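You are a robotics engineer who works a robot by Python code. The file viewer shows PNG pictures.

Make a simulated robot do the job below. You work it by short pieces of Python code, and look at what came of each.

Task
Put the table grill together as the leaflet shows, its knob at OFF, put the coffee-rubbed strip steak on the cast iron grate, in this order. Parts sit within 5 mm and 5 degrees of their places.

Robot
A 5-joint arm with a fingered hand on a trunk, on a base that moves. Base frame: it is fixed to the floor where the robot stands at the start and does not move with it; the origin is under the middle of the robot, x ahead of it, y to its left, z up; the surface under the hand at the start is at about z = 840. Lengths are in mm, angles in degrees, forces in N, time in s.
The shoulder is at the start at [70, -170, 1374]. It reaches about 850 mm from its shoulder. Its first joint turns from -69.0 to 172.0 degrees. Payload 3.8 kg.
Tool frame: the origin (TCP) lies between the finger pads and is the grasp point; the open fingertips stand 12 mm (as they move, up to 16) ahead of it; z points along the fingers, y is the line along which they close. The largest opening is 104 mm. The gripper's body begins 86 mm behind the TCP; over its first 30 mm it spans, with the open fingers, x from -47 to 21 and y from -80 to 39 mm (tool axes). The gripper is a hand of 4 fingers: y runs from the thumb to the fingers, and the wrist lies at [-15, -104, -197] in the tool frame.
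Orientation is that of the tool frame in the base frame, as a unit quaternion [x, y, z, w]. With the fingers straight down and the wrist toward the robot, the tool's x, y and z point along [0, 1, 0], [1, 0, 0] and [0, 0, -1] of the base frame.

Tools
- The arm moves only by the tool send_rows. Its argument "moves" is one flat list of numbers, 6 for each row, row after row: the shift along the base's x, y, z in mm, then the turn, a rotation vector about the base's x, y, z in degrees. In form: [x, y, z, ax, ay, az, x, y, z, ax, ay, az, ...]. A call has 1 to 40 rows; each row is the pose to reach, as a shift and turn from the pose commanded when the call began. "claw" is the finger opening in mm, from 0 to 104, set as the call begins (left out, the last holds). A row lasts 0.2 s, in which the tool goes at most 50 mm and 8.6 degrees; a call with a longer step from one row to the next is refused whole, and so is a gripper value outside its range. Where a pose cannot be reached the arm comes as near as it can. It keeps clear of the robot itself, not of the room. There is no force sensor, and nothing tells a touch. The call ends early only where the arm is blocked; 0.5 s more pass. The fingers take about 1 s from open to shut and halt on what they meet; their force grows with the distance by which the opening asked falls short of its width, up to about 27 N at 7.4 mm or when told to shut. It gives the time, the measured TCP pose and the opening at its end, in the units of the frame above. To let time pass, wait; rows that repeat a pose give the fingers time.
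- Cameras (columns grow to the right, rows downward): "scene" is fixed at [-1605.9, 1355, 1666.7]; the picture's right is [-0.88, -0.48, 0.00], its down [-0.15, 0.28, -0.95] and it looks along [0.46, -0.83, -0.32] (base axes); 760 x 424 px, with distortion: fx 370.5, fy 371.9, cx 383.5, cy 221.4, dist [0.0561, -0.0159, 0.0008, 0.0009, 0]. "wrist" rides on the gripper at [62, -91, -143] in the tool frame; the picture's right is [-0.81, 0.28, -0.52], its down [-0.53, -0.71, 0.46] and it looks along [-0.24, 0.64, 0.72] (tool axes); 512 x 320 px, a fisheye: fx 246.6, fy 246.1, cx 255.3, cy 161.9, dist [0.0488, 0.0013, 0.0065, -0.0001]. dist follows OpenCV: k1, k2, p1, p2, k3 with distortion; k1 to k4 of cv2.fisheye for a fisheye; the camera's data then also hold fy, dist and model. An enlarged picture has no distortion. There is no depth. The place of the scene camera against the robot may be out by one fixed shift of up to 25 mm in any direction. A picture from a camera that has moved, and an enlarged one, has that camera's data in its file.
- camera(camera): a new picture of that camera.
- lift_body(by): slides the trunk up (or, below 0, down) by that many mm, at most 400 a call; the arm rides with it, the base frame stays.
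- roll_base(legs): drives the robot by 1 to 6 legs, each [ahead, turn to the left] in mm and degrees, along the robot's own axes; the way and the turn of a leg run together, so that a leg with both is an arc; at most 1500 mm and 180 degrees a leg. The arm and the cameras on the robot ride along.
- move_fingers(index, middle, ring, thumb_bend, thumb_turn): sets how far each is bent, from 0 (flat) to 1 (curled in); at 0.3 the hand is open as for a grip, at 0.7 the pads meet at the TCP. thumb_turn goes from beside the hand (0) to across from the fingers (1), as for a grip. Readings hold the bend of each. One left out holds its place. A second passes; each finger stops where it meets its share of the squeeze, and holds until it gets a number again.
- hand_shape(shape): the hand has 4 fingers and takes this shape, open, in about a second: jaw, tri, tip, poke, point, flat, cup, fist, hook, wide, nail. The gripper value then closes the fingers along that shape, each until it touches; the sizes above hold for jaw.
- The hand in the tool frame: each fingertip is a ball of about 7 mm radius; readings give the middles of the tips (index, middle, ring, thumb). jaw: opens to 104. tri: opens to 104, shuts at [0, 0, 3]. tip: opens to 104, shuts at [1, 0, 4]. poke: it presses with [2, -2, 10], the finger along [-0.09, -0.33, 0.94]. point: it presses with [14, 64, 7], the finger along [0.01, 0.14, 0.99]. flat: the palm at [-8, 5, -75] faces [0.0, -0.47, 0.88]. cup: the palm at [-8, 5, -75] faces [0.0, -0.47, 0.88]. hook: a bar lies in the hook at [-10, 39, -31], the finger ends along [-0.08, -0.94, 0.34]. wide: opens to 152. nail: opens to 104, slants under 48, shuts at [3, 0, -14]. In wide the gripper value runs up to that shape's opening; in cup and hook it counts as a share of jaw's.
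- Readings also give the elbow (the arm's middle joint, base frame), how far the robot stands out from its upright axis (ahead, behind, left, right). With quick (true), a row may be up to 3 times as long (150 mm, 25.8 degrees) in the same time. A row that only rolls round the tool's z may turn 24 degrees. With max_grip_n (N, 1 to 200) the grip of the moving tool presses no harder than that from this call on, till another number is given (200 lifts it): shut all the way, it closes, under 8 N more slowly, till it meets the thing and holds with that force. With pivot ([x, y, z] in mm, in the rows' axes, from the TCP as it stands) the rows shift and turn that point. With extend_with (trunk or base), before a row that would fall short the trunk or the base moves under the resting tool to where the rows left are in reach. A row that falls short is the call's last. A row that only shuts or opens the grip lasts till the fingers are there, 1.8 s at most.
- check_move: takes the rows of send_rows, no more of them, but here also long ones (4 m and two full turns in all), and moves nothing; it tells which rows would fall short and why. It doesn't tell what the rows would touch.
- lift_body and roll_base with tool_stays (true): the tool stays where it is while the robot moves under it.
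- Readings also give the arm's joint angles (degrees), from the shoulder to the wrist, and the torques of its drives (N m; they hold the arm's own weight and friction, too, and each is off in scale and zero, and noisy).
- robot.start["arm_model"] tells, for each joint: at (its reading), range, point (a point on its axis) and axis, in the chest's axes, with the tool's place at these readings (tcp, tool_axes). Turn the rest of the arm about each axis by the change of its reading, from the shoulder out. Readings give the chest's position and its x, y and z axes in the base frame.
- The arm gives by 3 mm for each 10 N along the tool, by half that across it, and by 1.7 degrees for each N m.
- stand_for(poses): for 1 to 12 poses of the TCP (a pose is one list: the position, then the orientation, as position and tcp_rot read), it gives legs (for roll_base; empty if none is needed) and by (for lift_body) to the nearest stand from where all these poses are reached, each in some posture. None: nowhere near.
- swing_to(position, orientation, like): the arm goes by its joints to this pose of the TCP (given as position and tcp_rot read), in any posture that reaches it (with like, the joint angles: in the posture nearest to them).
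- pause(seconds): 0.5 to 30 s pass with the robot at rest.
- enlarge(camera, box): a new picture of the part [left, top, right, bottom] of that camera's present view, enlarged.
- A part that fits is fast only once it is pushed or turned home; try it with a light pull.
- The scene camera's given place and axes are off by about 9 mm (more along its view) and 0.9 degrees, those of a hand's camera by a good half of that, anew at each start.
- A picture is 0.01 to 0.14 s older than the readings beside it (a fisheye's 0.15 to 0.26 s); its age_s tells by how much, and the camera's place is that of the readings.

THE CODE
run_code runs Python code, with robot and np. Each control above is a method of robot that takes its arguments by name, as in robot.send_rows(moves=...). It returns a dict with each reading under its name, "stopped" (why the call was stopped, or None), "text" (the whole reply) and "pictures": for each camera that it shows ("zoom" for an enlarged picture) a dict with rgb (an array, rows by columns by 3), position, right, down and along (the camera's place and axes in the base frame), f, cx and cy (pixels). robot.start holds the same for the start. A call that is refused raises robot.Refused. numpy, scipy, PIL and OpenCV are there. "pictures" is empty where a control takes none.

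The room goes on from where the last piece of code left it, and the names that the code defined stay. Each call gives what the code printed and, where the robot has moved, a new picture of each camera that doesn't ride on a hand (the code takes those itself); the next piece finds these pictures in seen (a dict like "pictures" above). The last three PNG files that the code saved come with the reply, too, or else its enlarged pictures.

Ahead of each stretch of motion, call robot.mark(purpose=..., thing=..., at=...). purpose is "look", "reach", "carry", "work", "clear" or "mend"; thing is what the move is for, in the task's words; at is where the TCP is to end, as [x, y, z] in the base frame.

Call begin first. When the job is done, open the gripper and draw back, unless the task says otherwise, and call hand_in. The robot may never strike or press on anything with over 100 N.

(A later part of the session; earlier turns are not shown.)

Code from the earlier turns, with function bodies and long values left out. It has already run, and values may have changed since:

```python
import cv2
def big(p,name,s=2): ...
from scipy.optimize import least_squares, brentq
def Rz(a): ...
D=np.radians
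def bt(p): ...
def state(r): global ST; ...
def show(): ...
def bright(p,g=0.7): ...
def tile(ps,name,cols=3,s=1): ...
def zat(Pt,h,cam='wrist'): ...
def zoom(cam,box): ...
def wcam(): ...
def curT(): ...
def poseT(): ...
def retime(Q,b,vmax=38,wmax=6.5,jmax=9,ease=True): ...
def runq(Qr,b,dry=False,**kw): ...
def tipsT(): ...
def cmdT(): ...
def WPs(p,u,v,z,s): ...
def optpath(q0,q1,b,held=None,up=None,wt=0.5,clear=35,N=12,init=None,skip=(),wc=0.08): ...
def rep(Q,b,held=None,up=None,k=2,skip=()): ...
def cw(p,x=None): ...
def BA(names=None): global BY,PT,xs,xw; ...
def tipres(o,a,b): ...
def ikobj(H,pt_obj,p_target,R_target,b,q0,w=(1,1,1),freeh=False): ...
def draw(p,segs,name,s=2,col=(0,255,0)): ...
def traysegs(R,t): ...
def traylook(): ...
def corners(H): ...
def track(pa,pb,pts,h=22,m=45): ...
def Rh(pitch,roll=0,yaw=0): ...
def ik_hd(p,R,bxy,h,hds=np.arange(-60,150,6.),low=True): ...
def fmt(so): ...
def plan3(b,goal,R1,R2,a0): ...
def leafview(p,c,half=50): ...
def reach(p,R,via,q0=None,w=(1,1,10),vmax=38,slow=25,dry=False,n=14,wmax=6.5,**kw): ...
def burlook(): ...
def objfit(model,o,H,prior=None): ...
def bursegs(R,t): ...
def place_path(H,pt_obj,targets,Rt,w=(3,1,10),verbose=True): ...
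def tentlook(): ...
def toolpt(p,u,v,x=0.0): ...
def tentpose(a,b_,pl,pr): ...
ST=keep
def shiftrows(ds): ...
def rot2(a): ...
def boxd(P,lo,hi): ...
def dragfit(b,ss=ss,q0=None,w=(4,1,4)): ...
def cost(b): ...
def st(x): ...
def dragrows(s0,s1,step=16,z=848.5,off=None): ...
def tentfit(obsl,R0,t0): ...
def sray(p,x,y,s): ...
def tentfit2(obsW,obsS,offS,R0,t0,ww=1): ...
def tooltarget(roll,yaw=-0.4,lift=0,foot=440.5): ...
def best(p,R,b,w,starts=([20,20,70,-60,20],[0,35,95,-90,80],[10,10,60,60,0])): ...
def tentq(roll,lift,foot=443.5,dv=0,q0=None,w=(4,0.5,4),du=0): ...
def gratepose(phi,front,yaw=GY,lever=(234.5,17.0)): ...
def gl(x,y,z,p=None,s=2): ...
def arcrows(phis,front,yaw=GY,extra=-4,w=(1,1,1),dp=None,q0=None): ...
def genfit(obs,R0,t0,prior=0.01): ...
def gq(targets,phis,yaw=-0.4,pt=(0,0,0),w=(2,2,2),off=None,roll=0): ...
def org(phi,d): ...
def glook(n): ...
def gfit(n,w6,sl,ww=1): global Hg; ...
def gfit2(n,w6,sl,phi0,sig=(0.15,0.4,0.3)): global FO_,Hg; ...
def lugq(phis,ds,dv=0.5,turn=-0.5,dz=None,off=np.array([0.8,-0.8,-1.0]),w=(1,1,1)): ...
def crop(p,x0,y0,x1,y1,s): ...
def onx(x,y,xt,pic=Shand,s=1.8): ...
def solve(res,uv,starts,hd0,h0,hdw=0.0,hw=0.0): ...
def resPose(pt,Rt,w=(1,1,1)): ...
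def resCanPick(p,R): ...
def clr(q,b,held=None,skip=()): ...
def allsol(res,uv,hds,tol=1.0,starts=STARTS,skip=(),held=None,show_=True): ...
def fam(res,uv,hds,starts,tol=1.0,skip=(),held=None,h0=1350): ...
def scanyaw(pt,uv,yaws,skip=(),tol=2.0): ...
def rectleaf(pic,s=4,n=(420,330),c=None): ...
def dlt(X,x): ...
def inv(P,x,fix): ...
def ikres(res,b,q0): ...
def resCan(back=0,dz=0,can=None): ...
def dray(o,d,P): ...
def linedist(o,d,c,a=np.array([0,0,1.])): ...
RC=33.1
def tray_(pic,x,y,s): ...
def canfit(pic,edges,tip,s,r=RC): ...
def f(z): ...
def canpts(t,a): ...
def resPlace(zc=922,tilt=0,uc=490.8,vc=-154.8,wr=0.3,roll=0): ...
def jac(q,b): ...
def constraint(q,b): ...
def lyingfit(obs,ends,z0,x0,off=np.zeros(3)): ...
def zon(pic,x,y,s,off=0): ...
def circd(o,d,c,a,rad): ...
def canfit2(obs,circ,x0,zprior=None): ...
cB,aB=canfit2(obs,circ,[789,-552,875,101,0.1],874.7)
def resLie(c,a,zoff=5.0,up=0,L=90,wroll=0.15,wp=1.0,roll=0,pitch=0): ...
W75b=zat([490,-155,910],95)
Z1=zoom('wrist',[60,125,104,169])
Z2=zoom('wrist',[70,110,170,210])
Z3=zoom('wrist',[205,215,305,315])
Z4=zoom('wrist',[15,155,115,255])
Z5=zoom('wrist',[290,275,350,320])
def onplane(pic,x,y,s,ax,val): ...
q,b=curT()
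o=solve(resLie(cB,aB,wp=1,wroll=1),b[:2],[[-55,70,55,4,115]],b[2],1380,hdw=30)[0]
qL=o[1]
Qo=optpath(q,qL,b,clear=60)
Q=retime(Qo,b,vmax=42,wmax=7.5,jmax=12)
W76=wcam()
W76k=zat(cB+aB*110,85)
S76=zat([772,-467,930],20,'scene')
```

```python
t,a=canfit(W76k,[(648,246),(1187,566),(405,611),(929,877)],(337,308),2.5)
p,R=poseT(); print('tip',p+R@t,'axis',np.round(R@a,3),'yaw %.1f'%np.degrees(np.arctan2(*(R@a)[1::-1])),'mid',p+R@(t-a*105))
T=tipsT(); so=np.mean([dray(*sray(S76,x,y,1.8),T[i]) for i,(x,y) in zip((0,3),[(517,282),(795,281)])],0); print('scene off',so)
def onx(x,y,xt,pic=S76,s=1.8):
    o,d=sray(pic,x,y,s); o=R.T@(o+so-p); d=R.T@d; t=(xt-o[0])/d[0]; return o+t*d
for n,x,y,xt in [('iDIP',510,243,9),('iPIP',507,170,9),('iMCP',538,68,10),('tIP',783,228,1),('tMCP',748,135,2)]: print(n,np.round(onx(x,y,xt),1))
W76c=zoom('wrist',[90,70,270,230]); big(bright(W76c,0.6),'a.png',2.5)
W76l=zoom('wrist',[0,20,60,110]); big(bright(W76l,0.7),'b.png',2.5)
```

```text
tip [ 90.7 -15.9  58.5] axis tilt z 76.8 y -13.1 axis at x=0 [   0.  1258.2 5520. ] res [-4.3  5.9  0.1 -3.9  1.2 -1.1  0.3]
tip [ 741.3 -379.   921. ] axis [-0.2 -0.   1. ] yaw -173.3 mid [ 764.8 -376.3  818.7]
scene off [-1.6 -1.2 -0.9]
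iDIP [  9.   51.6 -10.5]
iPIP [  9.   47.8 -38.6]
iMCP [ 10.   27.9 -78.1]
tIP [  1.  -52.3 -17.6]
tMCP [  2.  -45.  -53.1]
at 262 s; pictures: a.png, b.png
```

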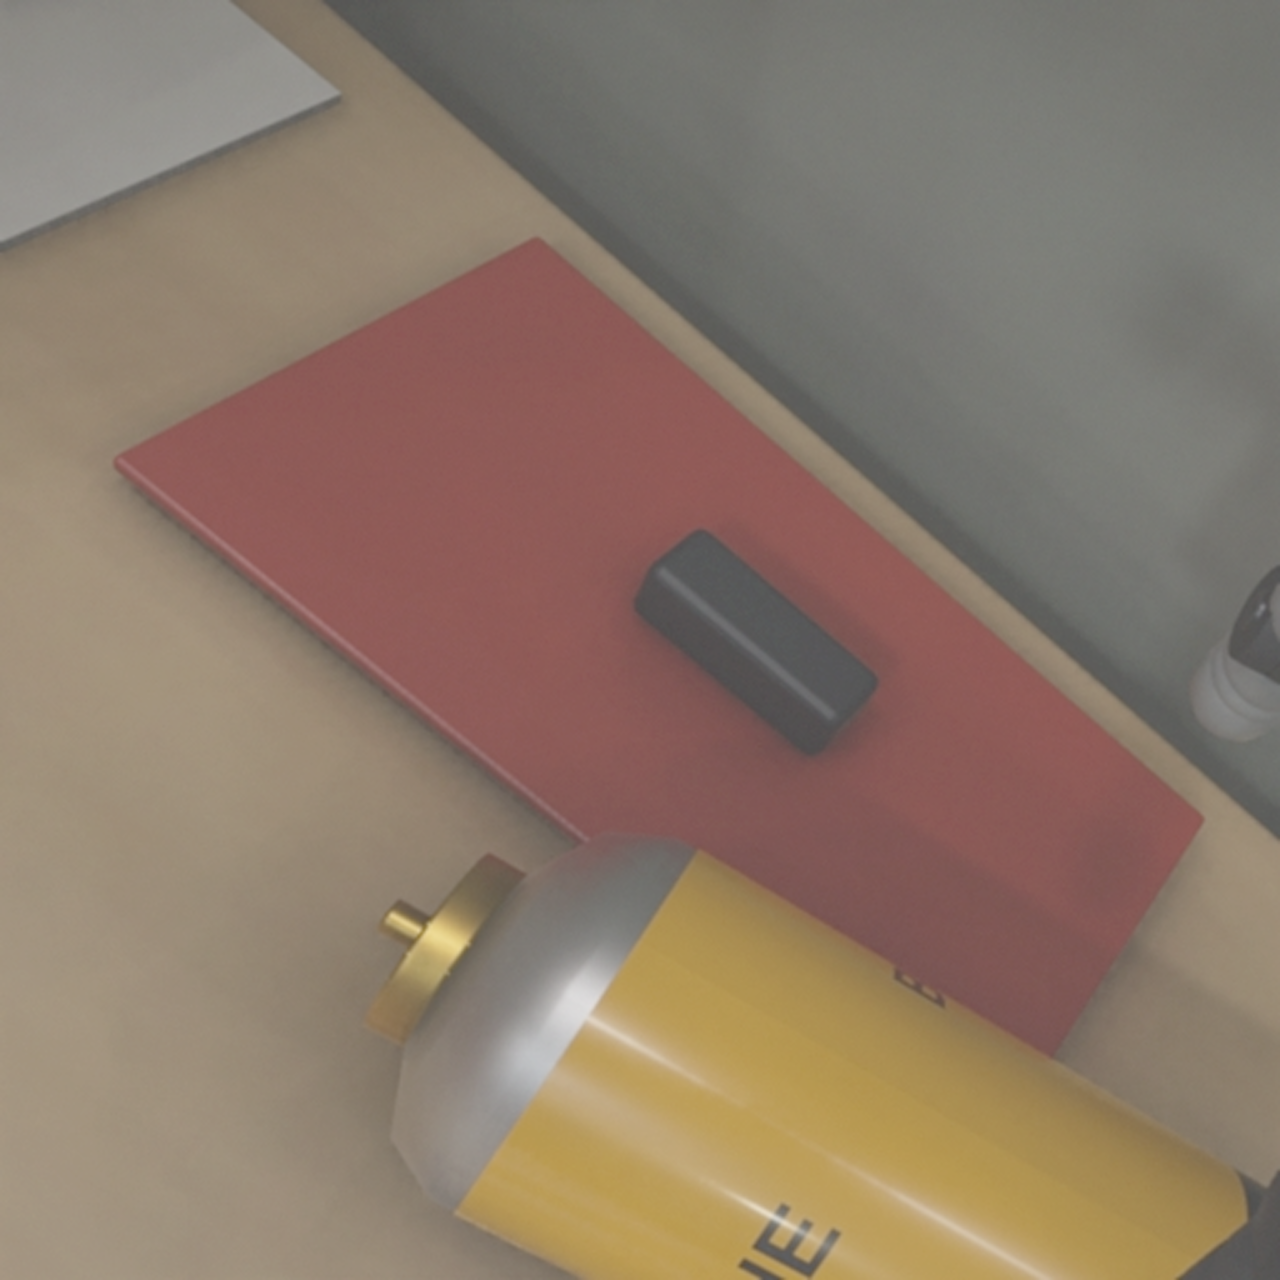

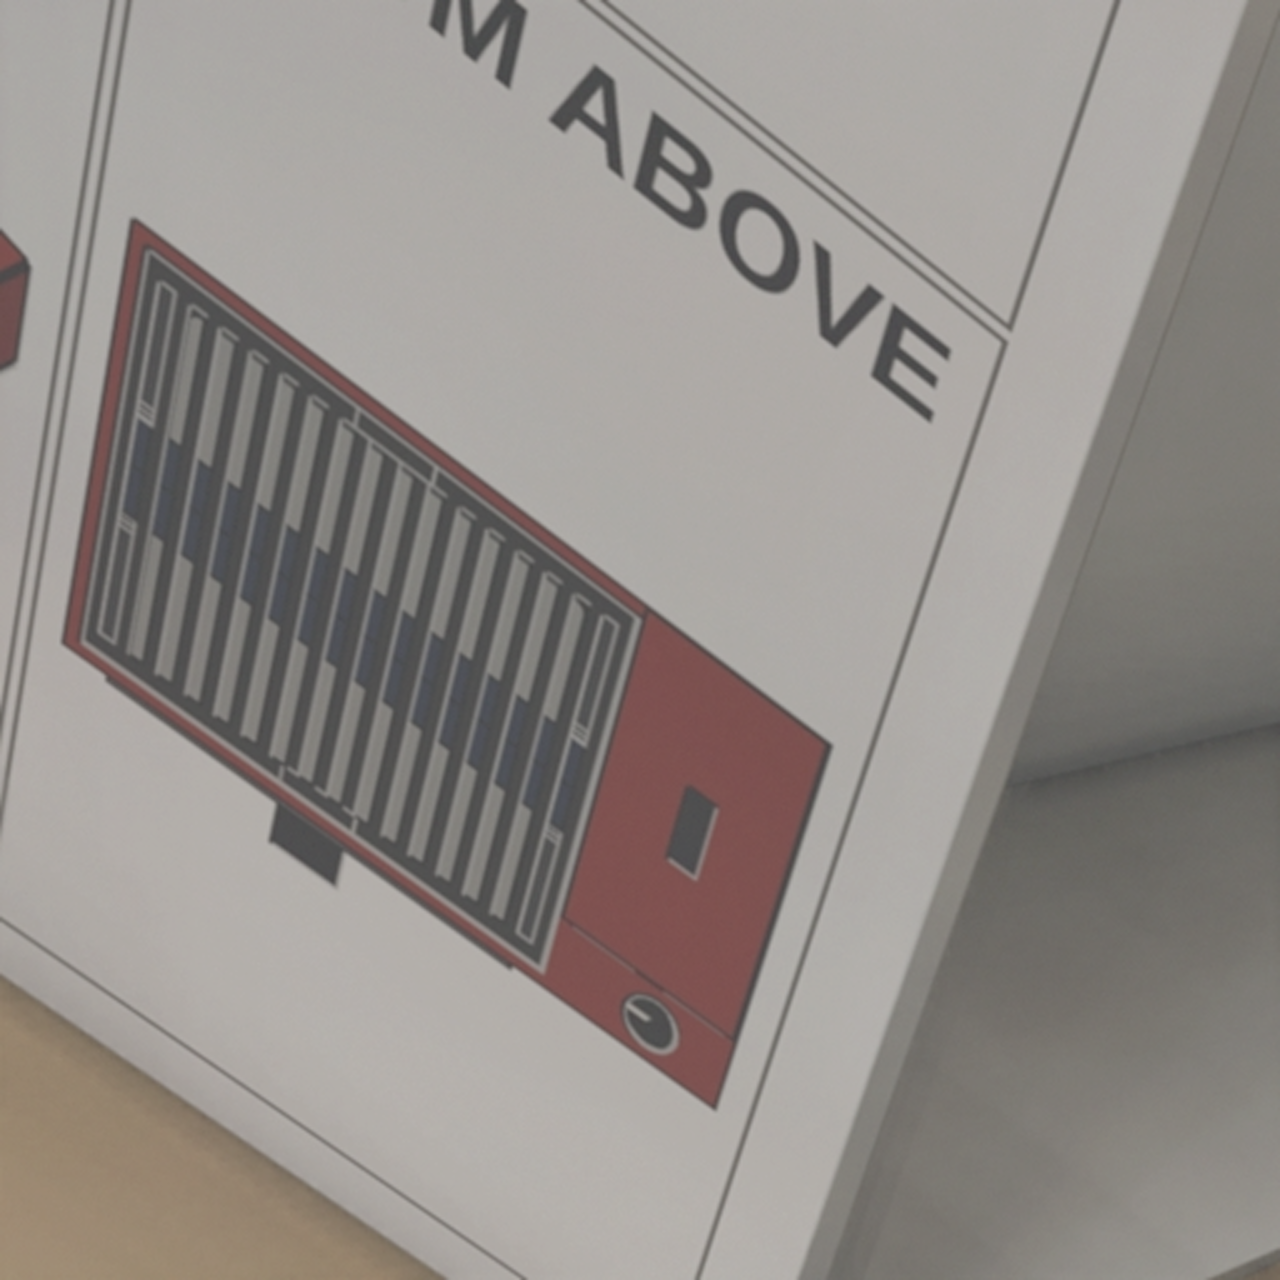

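```python
def canfit(pic,edges,tip,s,r=RC,x0=(103,0,-2,0,-0.19)):
    def mk(z): a=np.array([1,z[3],z[4]]); return z[:3],a/np.linalg.norm(a)
    def f(z):
        t,a=mk(z); return np.r_[[linedist(*tray_(pic,x,y,s),t,a)-r for x,y in edges],dray(*tray_(pic,*tip,s),t)]
    S=least_squares(f,x0); t,a=mk(S.x); c=t-a*(t[0]/a[0])
    print('tip',np.round(t,1),'axis tilt z %.1f y %.1f'%(np.degrees(np.arcsin(-a[2])),np.degrees(np.arcsin(a[1]))),'axis at x=0',np.round(c,1),'res',np.round(S.fun,1)); return t,a
t,a=canfit(W76k,[(648,246),(1187,566),(405,611),(929,877)],(337,308),2.5,x0=(105,0,105,0,0))
print('tip',p+R@t,'yaw %.1f'%np.degrees(np.arctan2(*(R@a)[1::-1])),'mid',p+R@(t-a*105))
for n,x,y in [('FL',114,460),('BL',538,236),('BR',1205,819)]: print(n,[WPs(W76c,x,y,z,2.5) for z in (847,849)])
for n,x,y in [('h top FL',655,568),('h top BL',703,529),('h top BR',879,680),('h top FR',833,720)]: print(n,WPs(W76c,x,y,867,2.5))
for n,x,y in [('h base FL',634,604),('h base FR',812,757)]: print(n,WPs(W76c,x,y,848,2.5))
Hm=cv2.getPerspectiveTransform(np.float32([(133,219),(831,745),(716,1108),(64,642)]),np.float32([(599,186),(599,-210),(340,-210),(340,186)]))
for n,x,y in [('cov BL',648,607),('cov FL',565,917),('cov FR',735,1040),('hd',688,786),('hd',718,806),('hd',697,880),('hd',666,858),('knob c',651,1023),('ptr',626,1005),('knob edge',679,1036),('grate BR',641,617),('grate FR',545,972)]: print(n,cv2.perspectiveTransform(np.float32([[[x,y]]]),Hm)[0,0])
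```

```text
tip [ 95.2   3.6 106.6] axis tilt z -0.6 y 1.1 axis at x=0 [  0.    1.8 105.6] res [-0.2  0.   0.2 -0.   0.  -0.2  0.1]
tip [ 759.6 -371.1  872.9] yaw 98.9 mid [ 775.8 -474.8  873.7]
FL [array([ 802.8, -273.1,  847. ]), array([ 801.8, -274.1,  849. ])]
BL [array([ 910.9, -273.5,  847. ]), array([ 909.2, -274.6,  849. ])]
BR [array([ 908.7, -482. ,  847. ]), array([ 906.9, -481.5,  849. ])]
h top FL [ 846.8 -354.2  867. ]
h top BL [ 862.  -354.2  867. ]
h top BR [ 861.5 -401.4  867. ]
h top FR [ 846.2 -400.3  867. ]
h base FL [ 849.6 -352.5  848. ]
h base FR [ 848.6 -401.2  848. ]
cov BL [ 599.  -101.6]
cov FL [ 390.6 -102.5]
cov FR [ 390.4 -208.7]
hd [ 518.3 -145.9]
hd [ 519.5 -163.7]
hd [ 468.7 -164.3]
hd [ 468.3 -145.4]
knob c [ 363.8 -162.5]
ptr [ 363.9 -146.8]
knob edge [ 368.2 -179.1]
grate BR [591.  -99.5]
grate FR [348.5 -99.9]
at 262 s; pictures: none, as the robot has not moved
```

```python
aB=np.array([np.cos(D(99.0)),np.sin(D(99.0)),0]); cB=np.array([775.8,-474.8,873.7])-aB*90
q,b=curT()
o=solve(resLie(cB,aB,zoff=4.5,wp=1,wroll=1),b[:2],[q],b[2],1380,hdw=30)[0]; print(o[0],o[1],o[2]); qL=o[1]; hL=o[2][3]
Q=retime(np.array([q,qL]),b,vmax=10); ok=runq(Q,b)
q,b=curT()
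r=state(robot.lift_body(by=float(hL-b[3]))); show(); print(cmdT())
r=state(robot.pause(seconds=0.5))
W77k=zoom('wrist',[130,40,350,260]); big(bright(W77k,0.7),'a.png',2.5)
S77=zat([772,-467,900],16,'scene'); big(bright(S77,0.6),'s.png',1.8)
```

```text
1.7517429039673973e-13 [-55.   70.5  53.1   5.3 116.2] [np.float64(44.407207521607575), np.float64(-266.4177169786816), np.float64(64.03802205237251), np.float64(1373.18319773299)]
t 263.2 stopped None | tcp(table) [ 775.4 -474.4  982.2] w 88.1 | base(table) [  44.6 -266.7 1478.7] hd 64.04 | q [-55.3  70.7  53.6   4.7 116.6] | model err [0.7 0.5 1.7] [-0.1  0.   0. ]
t 265.0 stopped None | tcp(table) [ 775.5 -474.9  878.2] w 88.1 | base(table) [  44.5 -266.9 1373.7] hd 64.04 | q [-55.2  70.5  53.5   4.7 116.4] | model err [-0.  -0.7 -0.1] [-0.   0.1 -0.1]
[ 776.5 -474.6  878.2]
at 265 s; pictures: scene, a.png, s.png
```

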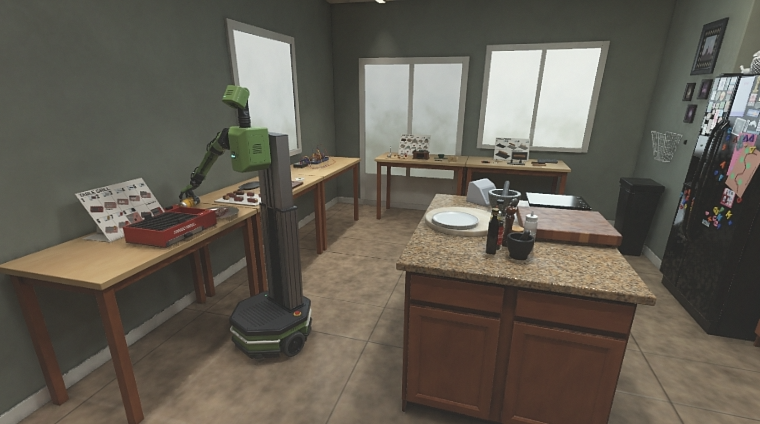

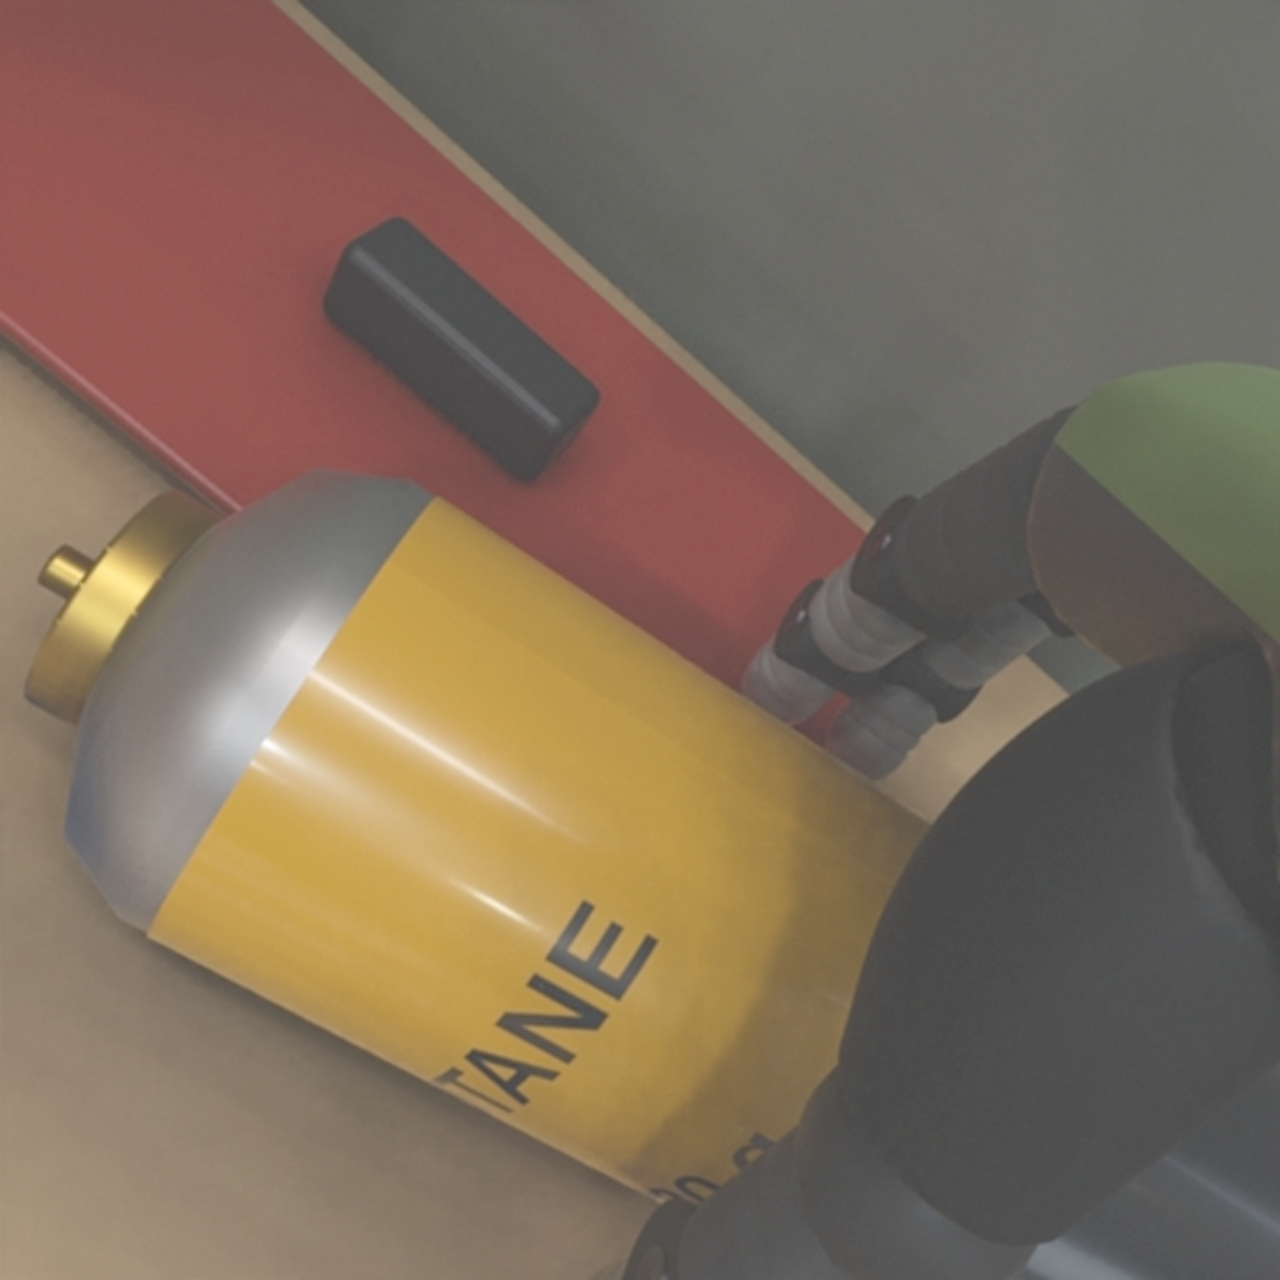

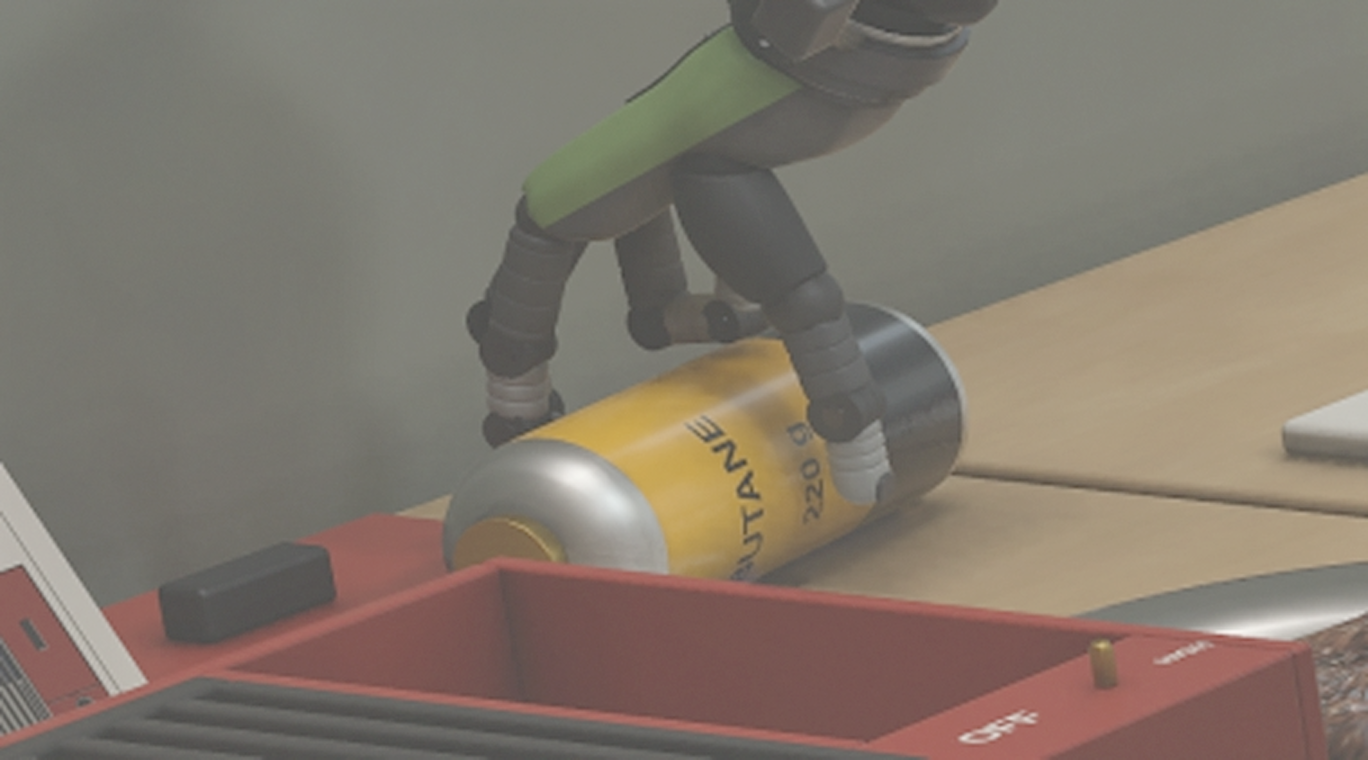

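```python
t,a=canfit(W77k,[(437,497),(928,822),(148,935),(660,1203)],(52,563),2.5,x0=(105,0,5,0,0))
p,R=poseT(); T=tipsT(); so=dray(*sray(S77,861,476,1.8),T[3]); print(so)
print('ring PIP',onx(650,325,-26,S77),'bottom',onx(655,349,-26,S77),'DIP',onx(722,322,-22,S77))
o,d=sray(S77,600,400,1.8); 
for x,y in [(530,432),(640,382),(800,566),(920,505)]:
    o,d=sray(S77,x,y,1.8); print('sil',round(linedist(o+so,d,p+R@t,R@a),1),end=' ')
```

```text
tip [107.4  -1.8   4. ] axis tilt z -0.0 y -0.4 axis at x=0 [ 0.  -1.   3.9] res [ 0. -0. -0.  0.  0.  0. -0.]
[-1.8 -1.  -1.8]
ring PIP [-26.   26.9 -33.9] bottom [-26.   26.6 -26.3] DIP [-22.    0.3 -37.1]
sil 31.4 sil 31.6 sil 37.8 sil 37.3
at 265 s; pictures: none, as the robot has not moved
```

```python
r=state(robot.send_rows(moves=[0]*6*5,claw=0,max_grip_n=200)); show(); print(ST['fingertips'],ST['bend'])
W78k=zoom('wrist',[130,40,350,260]); big(bright(W78k,0.7),'b.png',2.5)
if ST['fingertips'][0][1]<41 and ST['fingertips'][1][1]<41 and ST['width']>45:
    robot.mark(purpose="carry",thing="gas cartridge",at=bt([494,-157,942]).tolist())
    r=state(robot.lift_body(by=25)); r=state(robot.pause(seconds=0.5)); show(); print(ST['fingertips'],ST['bend'])
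W79k=zoom('wrist',[130,40,350,260]); big(bright(W79k,0.7),'a.png',2.5)
S79=zat([772,-467,910],16,'scene'); big(bright(S79,0.6),'s.png',1.8)
```

```text
t 268.4 stopped None | tcp(table) [ 774.  -475.6  879. ] w 53.5 | base(table) [  44.7 -267.3 1373.7] hd 64.03 | q [-55.1  70.5  53.6   4.6 116.3] | model err [ 1.6  1.1 -1. ] [ 0.1 -0.   0. ]
[[8.9, 37.3, 4.2], [-8.9, 36.0, 4.2], [-25.0, -5.2, -64.6], [0.3, -37.0, 3.5]] [0.47, 0.47, 1.0, 0.52, 1.0]
t 269.7 stopped None | tcp(table) [ 775.9 -474.   903.9] w 53.4 | base(table) [  45.6 -266.1 1399.2] hd 64.04 | q [-55.2  70.6  53.7   4.5 116.5] | model err [ 0.8  1.  -0.1] [-0.1 -0.1 -0.1]
[[8.9, 37.3, 4.2], [-8.9, 36.0, 4.2], [-25.8, -3.7, -65.9], [0.3, -37.0, 3.5]] [0.47, 0.47, 1.0, 0.52, 1.0]
at 270 s; pictures: scene, b.png, a.png, s.png
```

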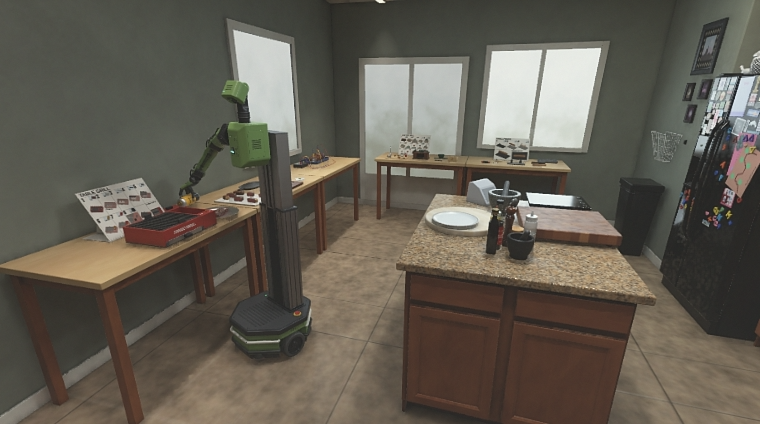

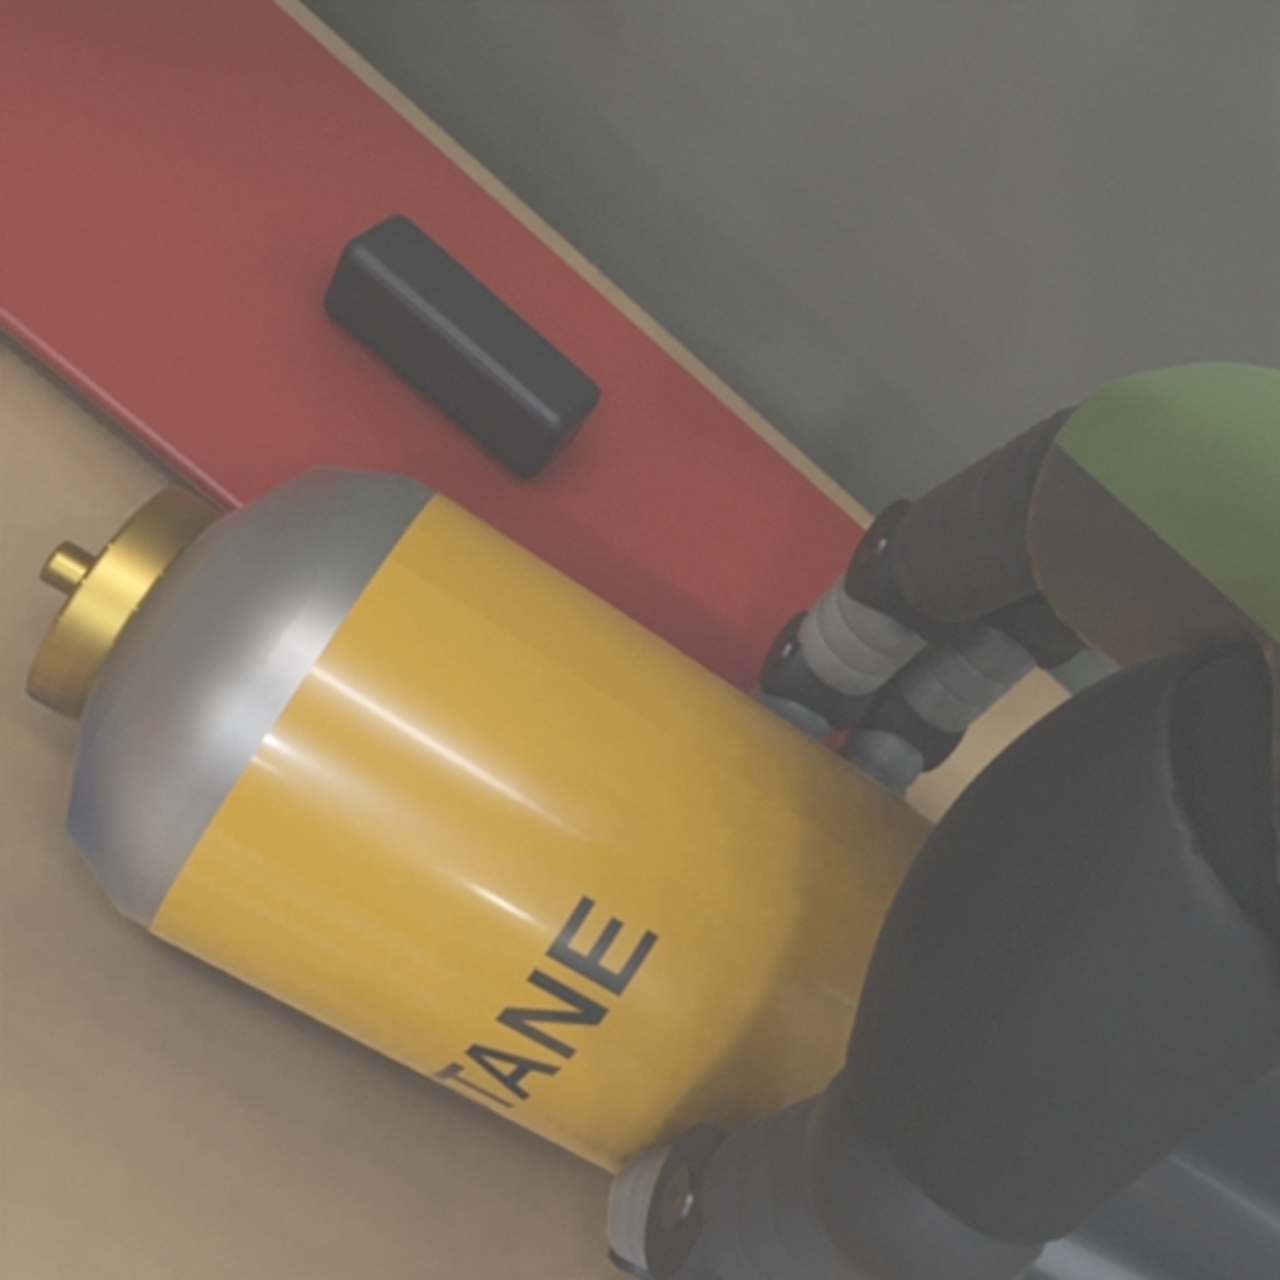

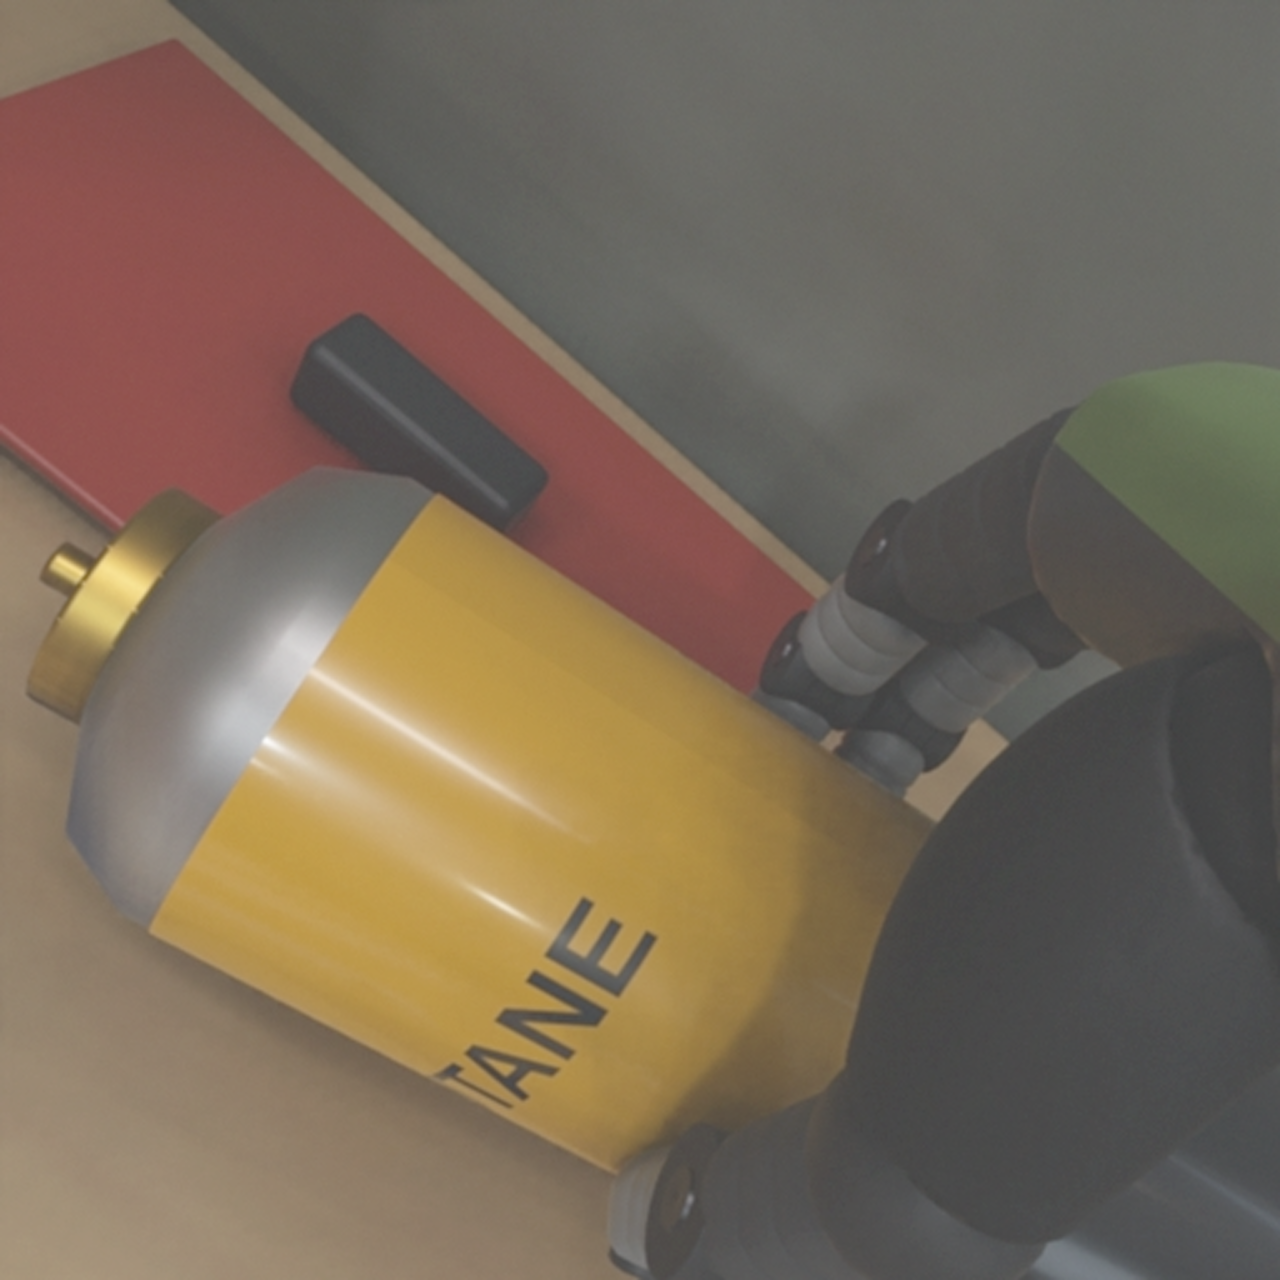

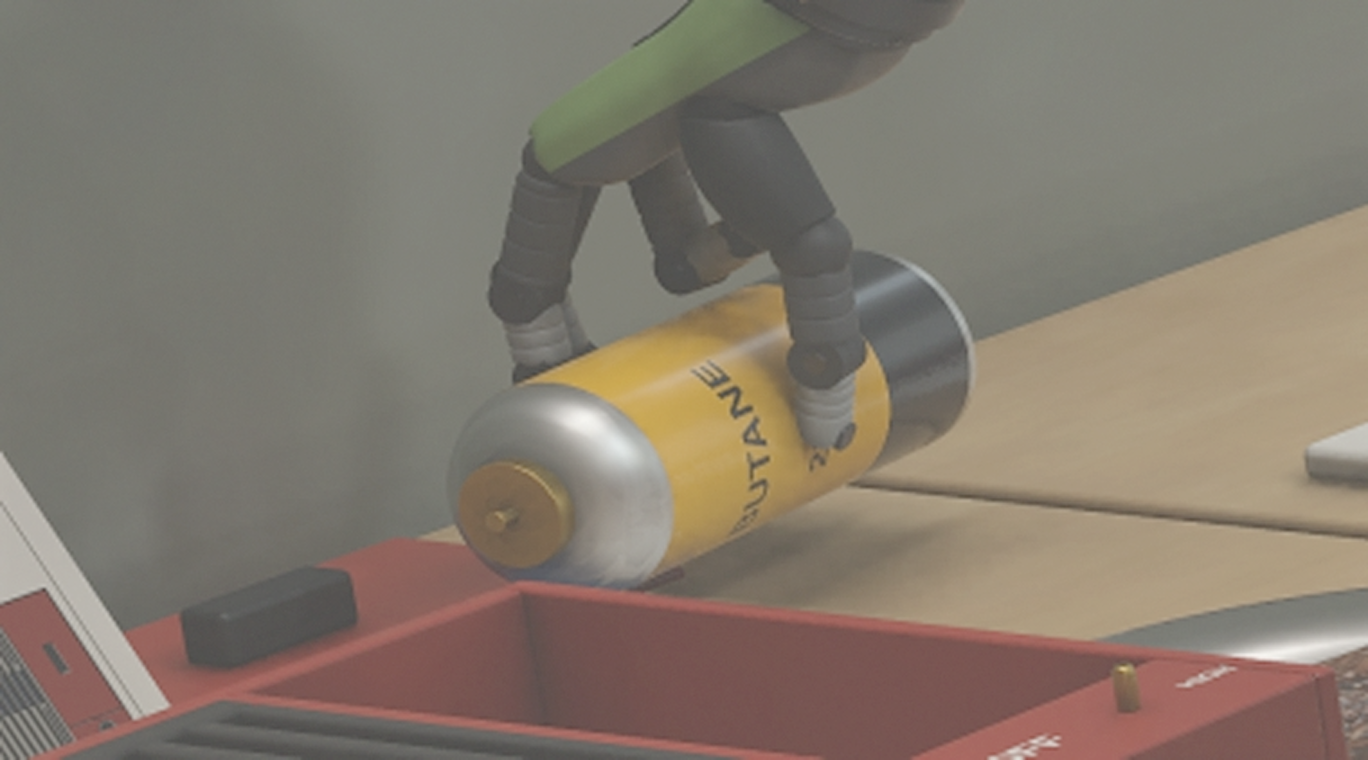

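```python
tipC,axC=canfit(W79k,[(439,493),(932,825),(149,931),(612,1172)],(53,560),2.5,x0=(105,0,5,0,0)); HELD=canpts(tipC,axC)
q,b=curT()
def resPlace(zc=940,tilt=0,uc=490.5,vc=-157.4,wr=0.3,roll=0,yaw=-0.4):
    at=Rz(D(yaw))@np.array([-np.cos(D(tilt)),0,np.sin(D(tilt))])
    return lambda p,R: np.r_[p+R@(tipC-axC*97.5)-[uc,vc,zc],(R@axC-at)*57.3*2,(np.degrees(np.arcsin(R[2,1]))-roll)*wr,(R[1,1]<0)*100]
o=solve(resPlace(),b[:2],[[-54,72,120,-24,46]],b[2],1400,hdw=30)[0]; bP=o[2]; qP=o[1]; print(o[0],qP,bP,constraint(qP,bP).round(2).tolist())
b1=list(b); b1[3]=min(1482,bP[3]+70)
Qo=optpath(q,qP,b1,held=HELD,up=np.array([0,0,-1.]),wt=0.8,clear=35); Q=retime(Qo,b1,vmax=26,wmax=4.5,jmax=7); rep(Q,b1,HELD,k=3); print(len(Q),b1)
```

```text
tip [105.1  -1.9   4. ] axis tilt z 1.5 y -1.2 axis at x=0 [0.  0.4 6.8] res [ 0.1 -0.  -0.1  0.   0.   0.1 -0.1]
2.3408316053964155e-06 [-57.   82.1 115.5 -12.1  61.2] [np.float64(45.61398522547765), np.float64(-266.0805410995887), np.float64(64.04360587053412), np.float64(1412.803508335849)] [-0.06, 0.49, -0.62, -0.99, 0.08, 0.09]
[-55, 71, 55, 4, 116] [776, -461, 986] clr 78(21) self 306 tilt 0
[-54, 74, 65, 0, 110] [762, -387, 983] clr 71(27) self 314 tilt 0
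[-54, 77, 75, -4, 104] [738, -315, 987] clr 46(20) self 322 tilt 1
[-53, 80, 84, -6, 97] [704, -249, 997] clr 35(4) self 329 tilt 0
[-52, 83, 93, -7, 90] [659, -191, 1011] clr 31(32) self 331 tilt 1
[-53, 84, 102, -9, 80] [601, -161, 1016] clr 34(21) self 283 tilt 1
[-55, 83, 111, -11, 68] [534, -154, 1016] clr 34(21) self 234 tilt 1
[-57, 82, 115, -12, 61] [498, -158, 1016] clr 34(15) self 211 tilt 2
21 [np.float64(45.61398522547765), np.float64(-266.0805410995887), np.float64(64.04360587053412), 1482]
at 270 s; pictures: none, as the robot has not moved
```

```python
r=state(robot.lift_body(by=float(1481-b[3]))); show()
q,b=curT()
Qo=optpath(q,qP,b,held=HELD,up=np.array([0,0,-1.]),wt=0.8,clear=38,init=None); Q=retime(Qo,b,vmax=26,wmax=4.5,jmax=7)
ok=runq(np.vstack([Q,Q[-1],Q[-1]]),b); print(ST['fingertips'],ST['bend'])
W80=wcam(); big(bright(W80,0.7),'w.png',2)
W80k=zoom('wrist',[130,40,350,260]); big(bright(W80k,0.7),'a.png',2.5)
S80=zat([490,-157,975],20,'scene'); big(bright(S80,0.6),'s.png',2)
```

```text
t 271.2 stopped None | tcp(table) [ 776.8 -473.8  984.5] w 53.4 | base(table) [  45.4 -266.2 1482. ] hd 64.04 | q [-55.1  70.4  53.7   4.6 116.3] | model err [-1.5 -0.1  1. ] [-0.   0.1 -0.1]
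t 276.1 stopped None | tcp(table) [ 498.7 -157.3 1016.2] w 52.7 | base(table) [  44.  -265.3 1482.3] hd 64.04 | q [-56.7  82.  115.2 -11.6  61.2] | model err [-1.6  1.7  0.8] [0.1 0.  0.1]
[[8.9, 37.3, 4.2], [-8.0, 37.8, 4.1], [-25.8, -3.7, -65.9], [0.3, -37.0, 3.5]] [0.47, 0.47, 1.0, 0.55, 1.0]
at 276 s; pictures: scene, w.png, a.png, s.png
```

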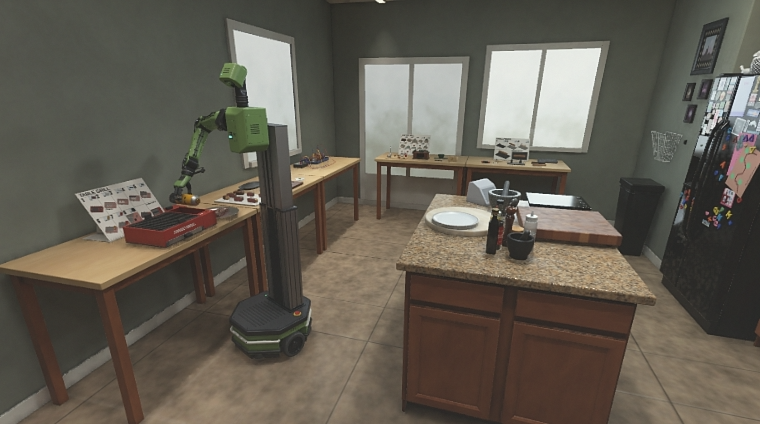

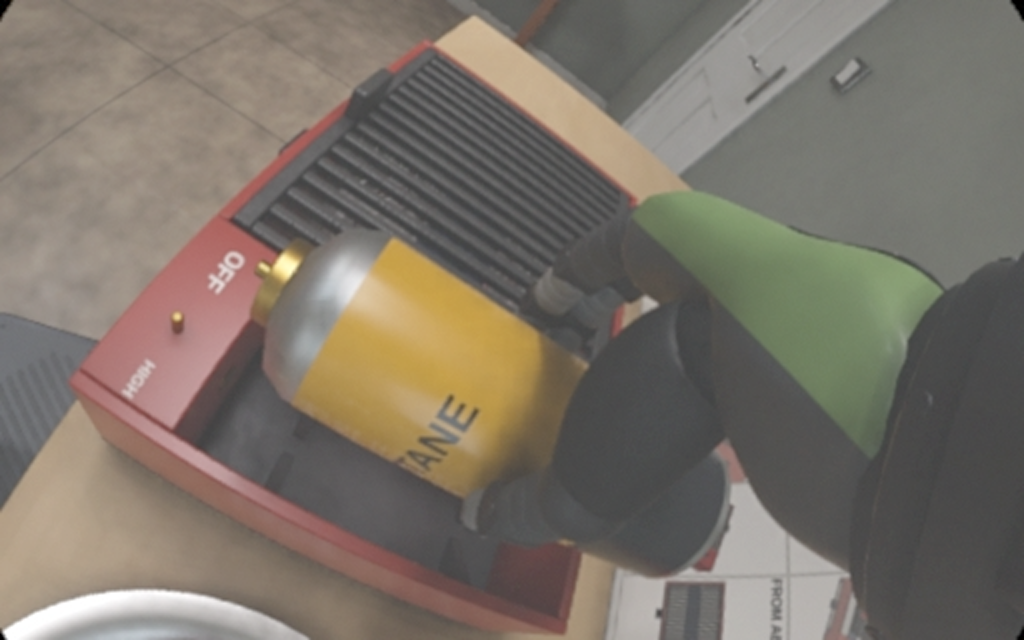

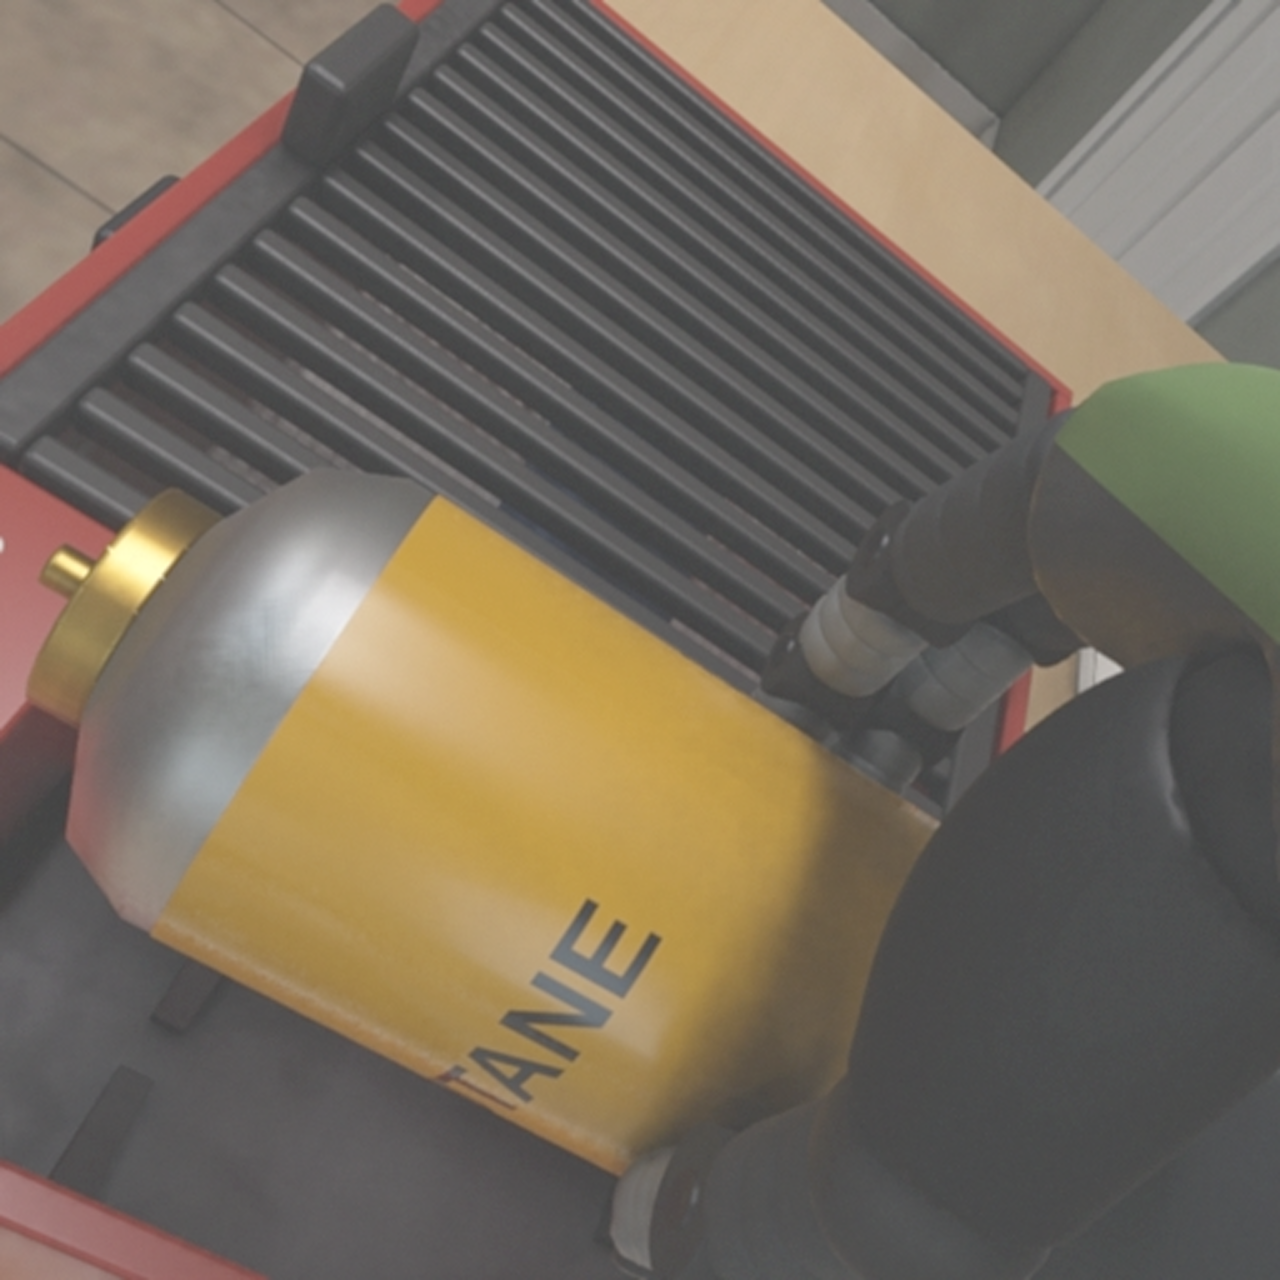

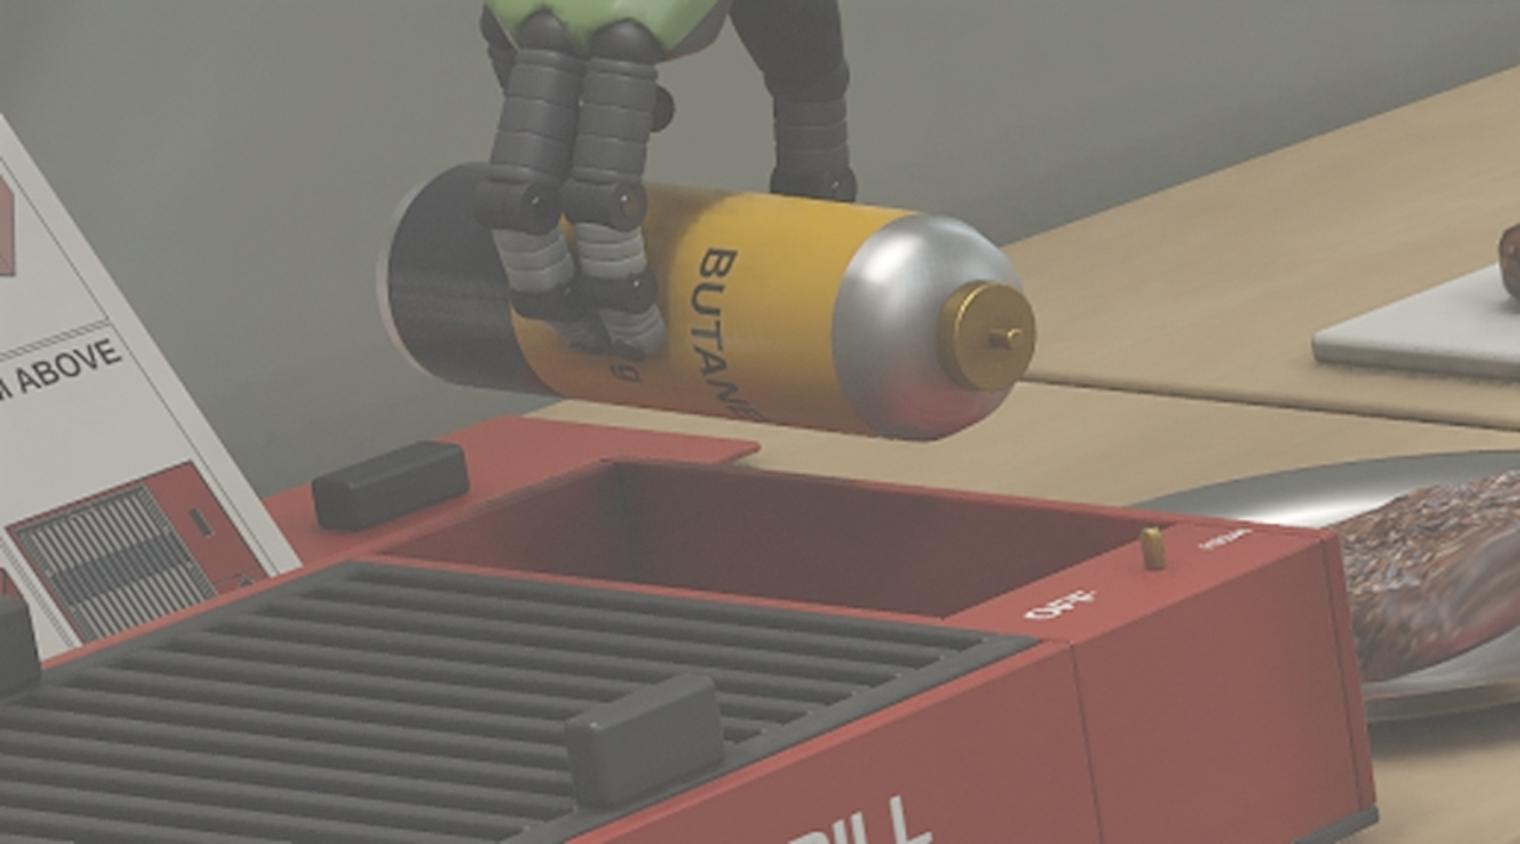

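```python
A80=zoom('wrist',[30,100,170,240]); B80=zoom('wrist',[255,200,375,320]); big(bright(A80,0.6),'a.png',2.5); big(bright(B80,0.6),'b.png',2.5)
```

```text
at 276 s; pictures: a.png, b.png
```

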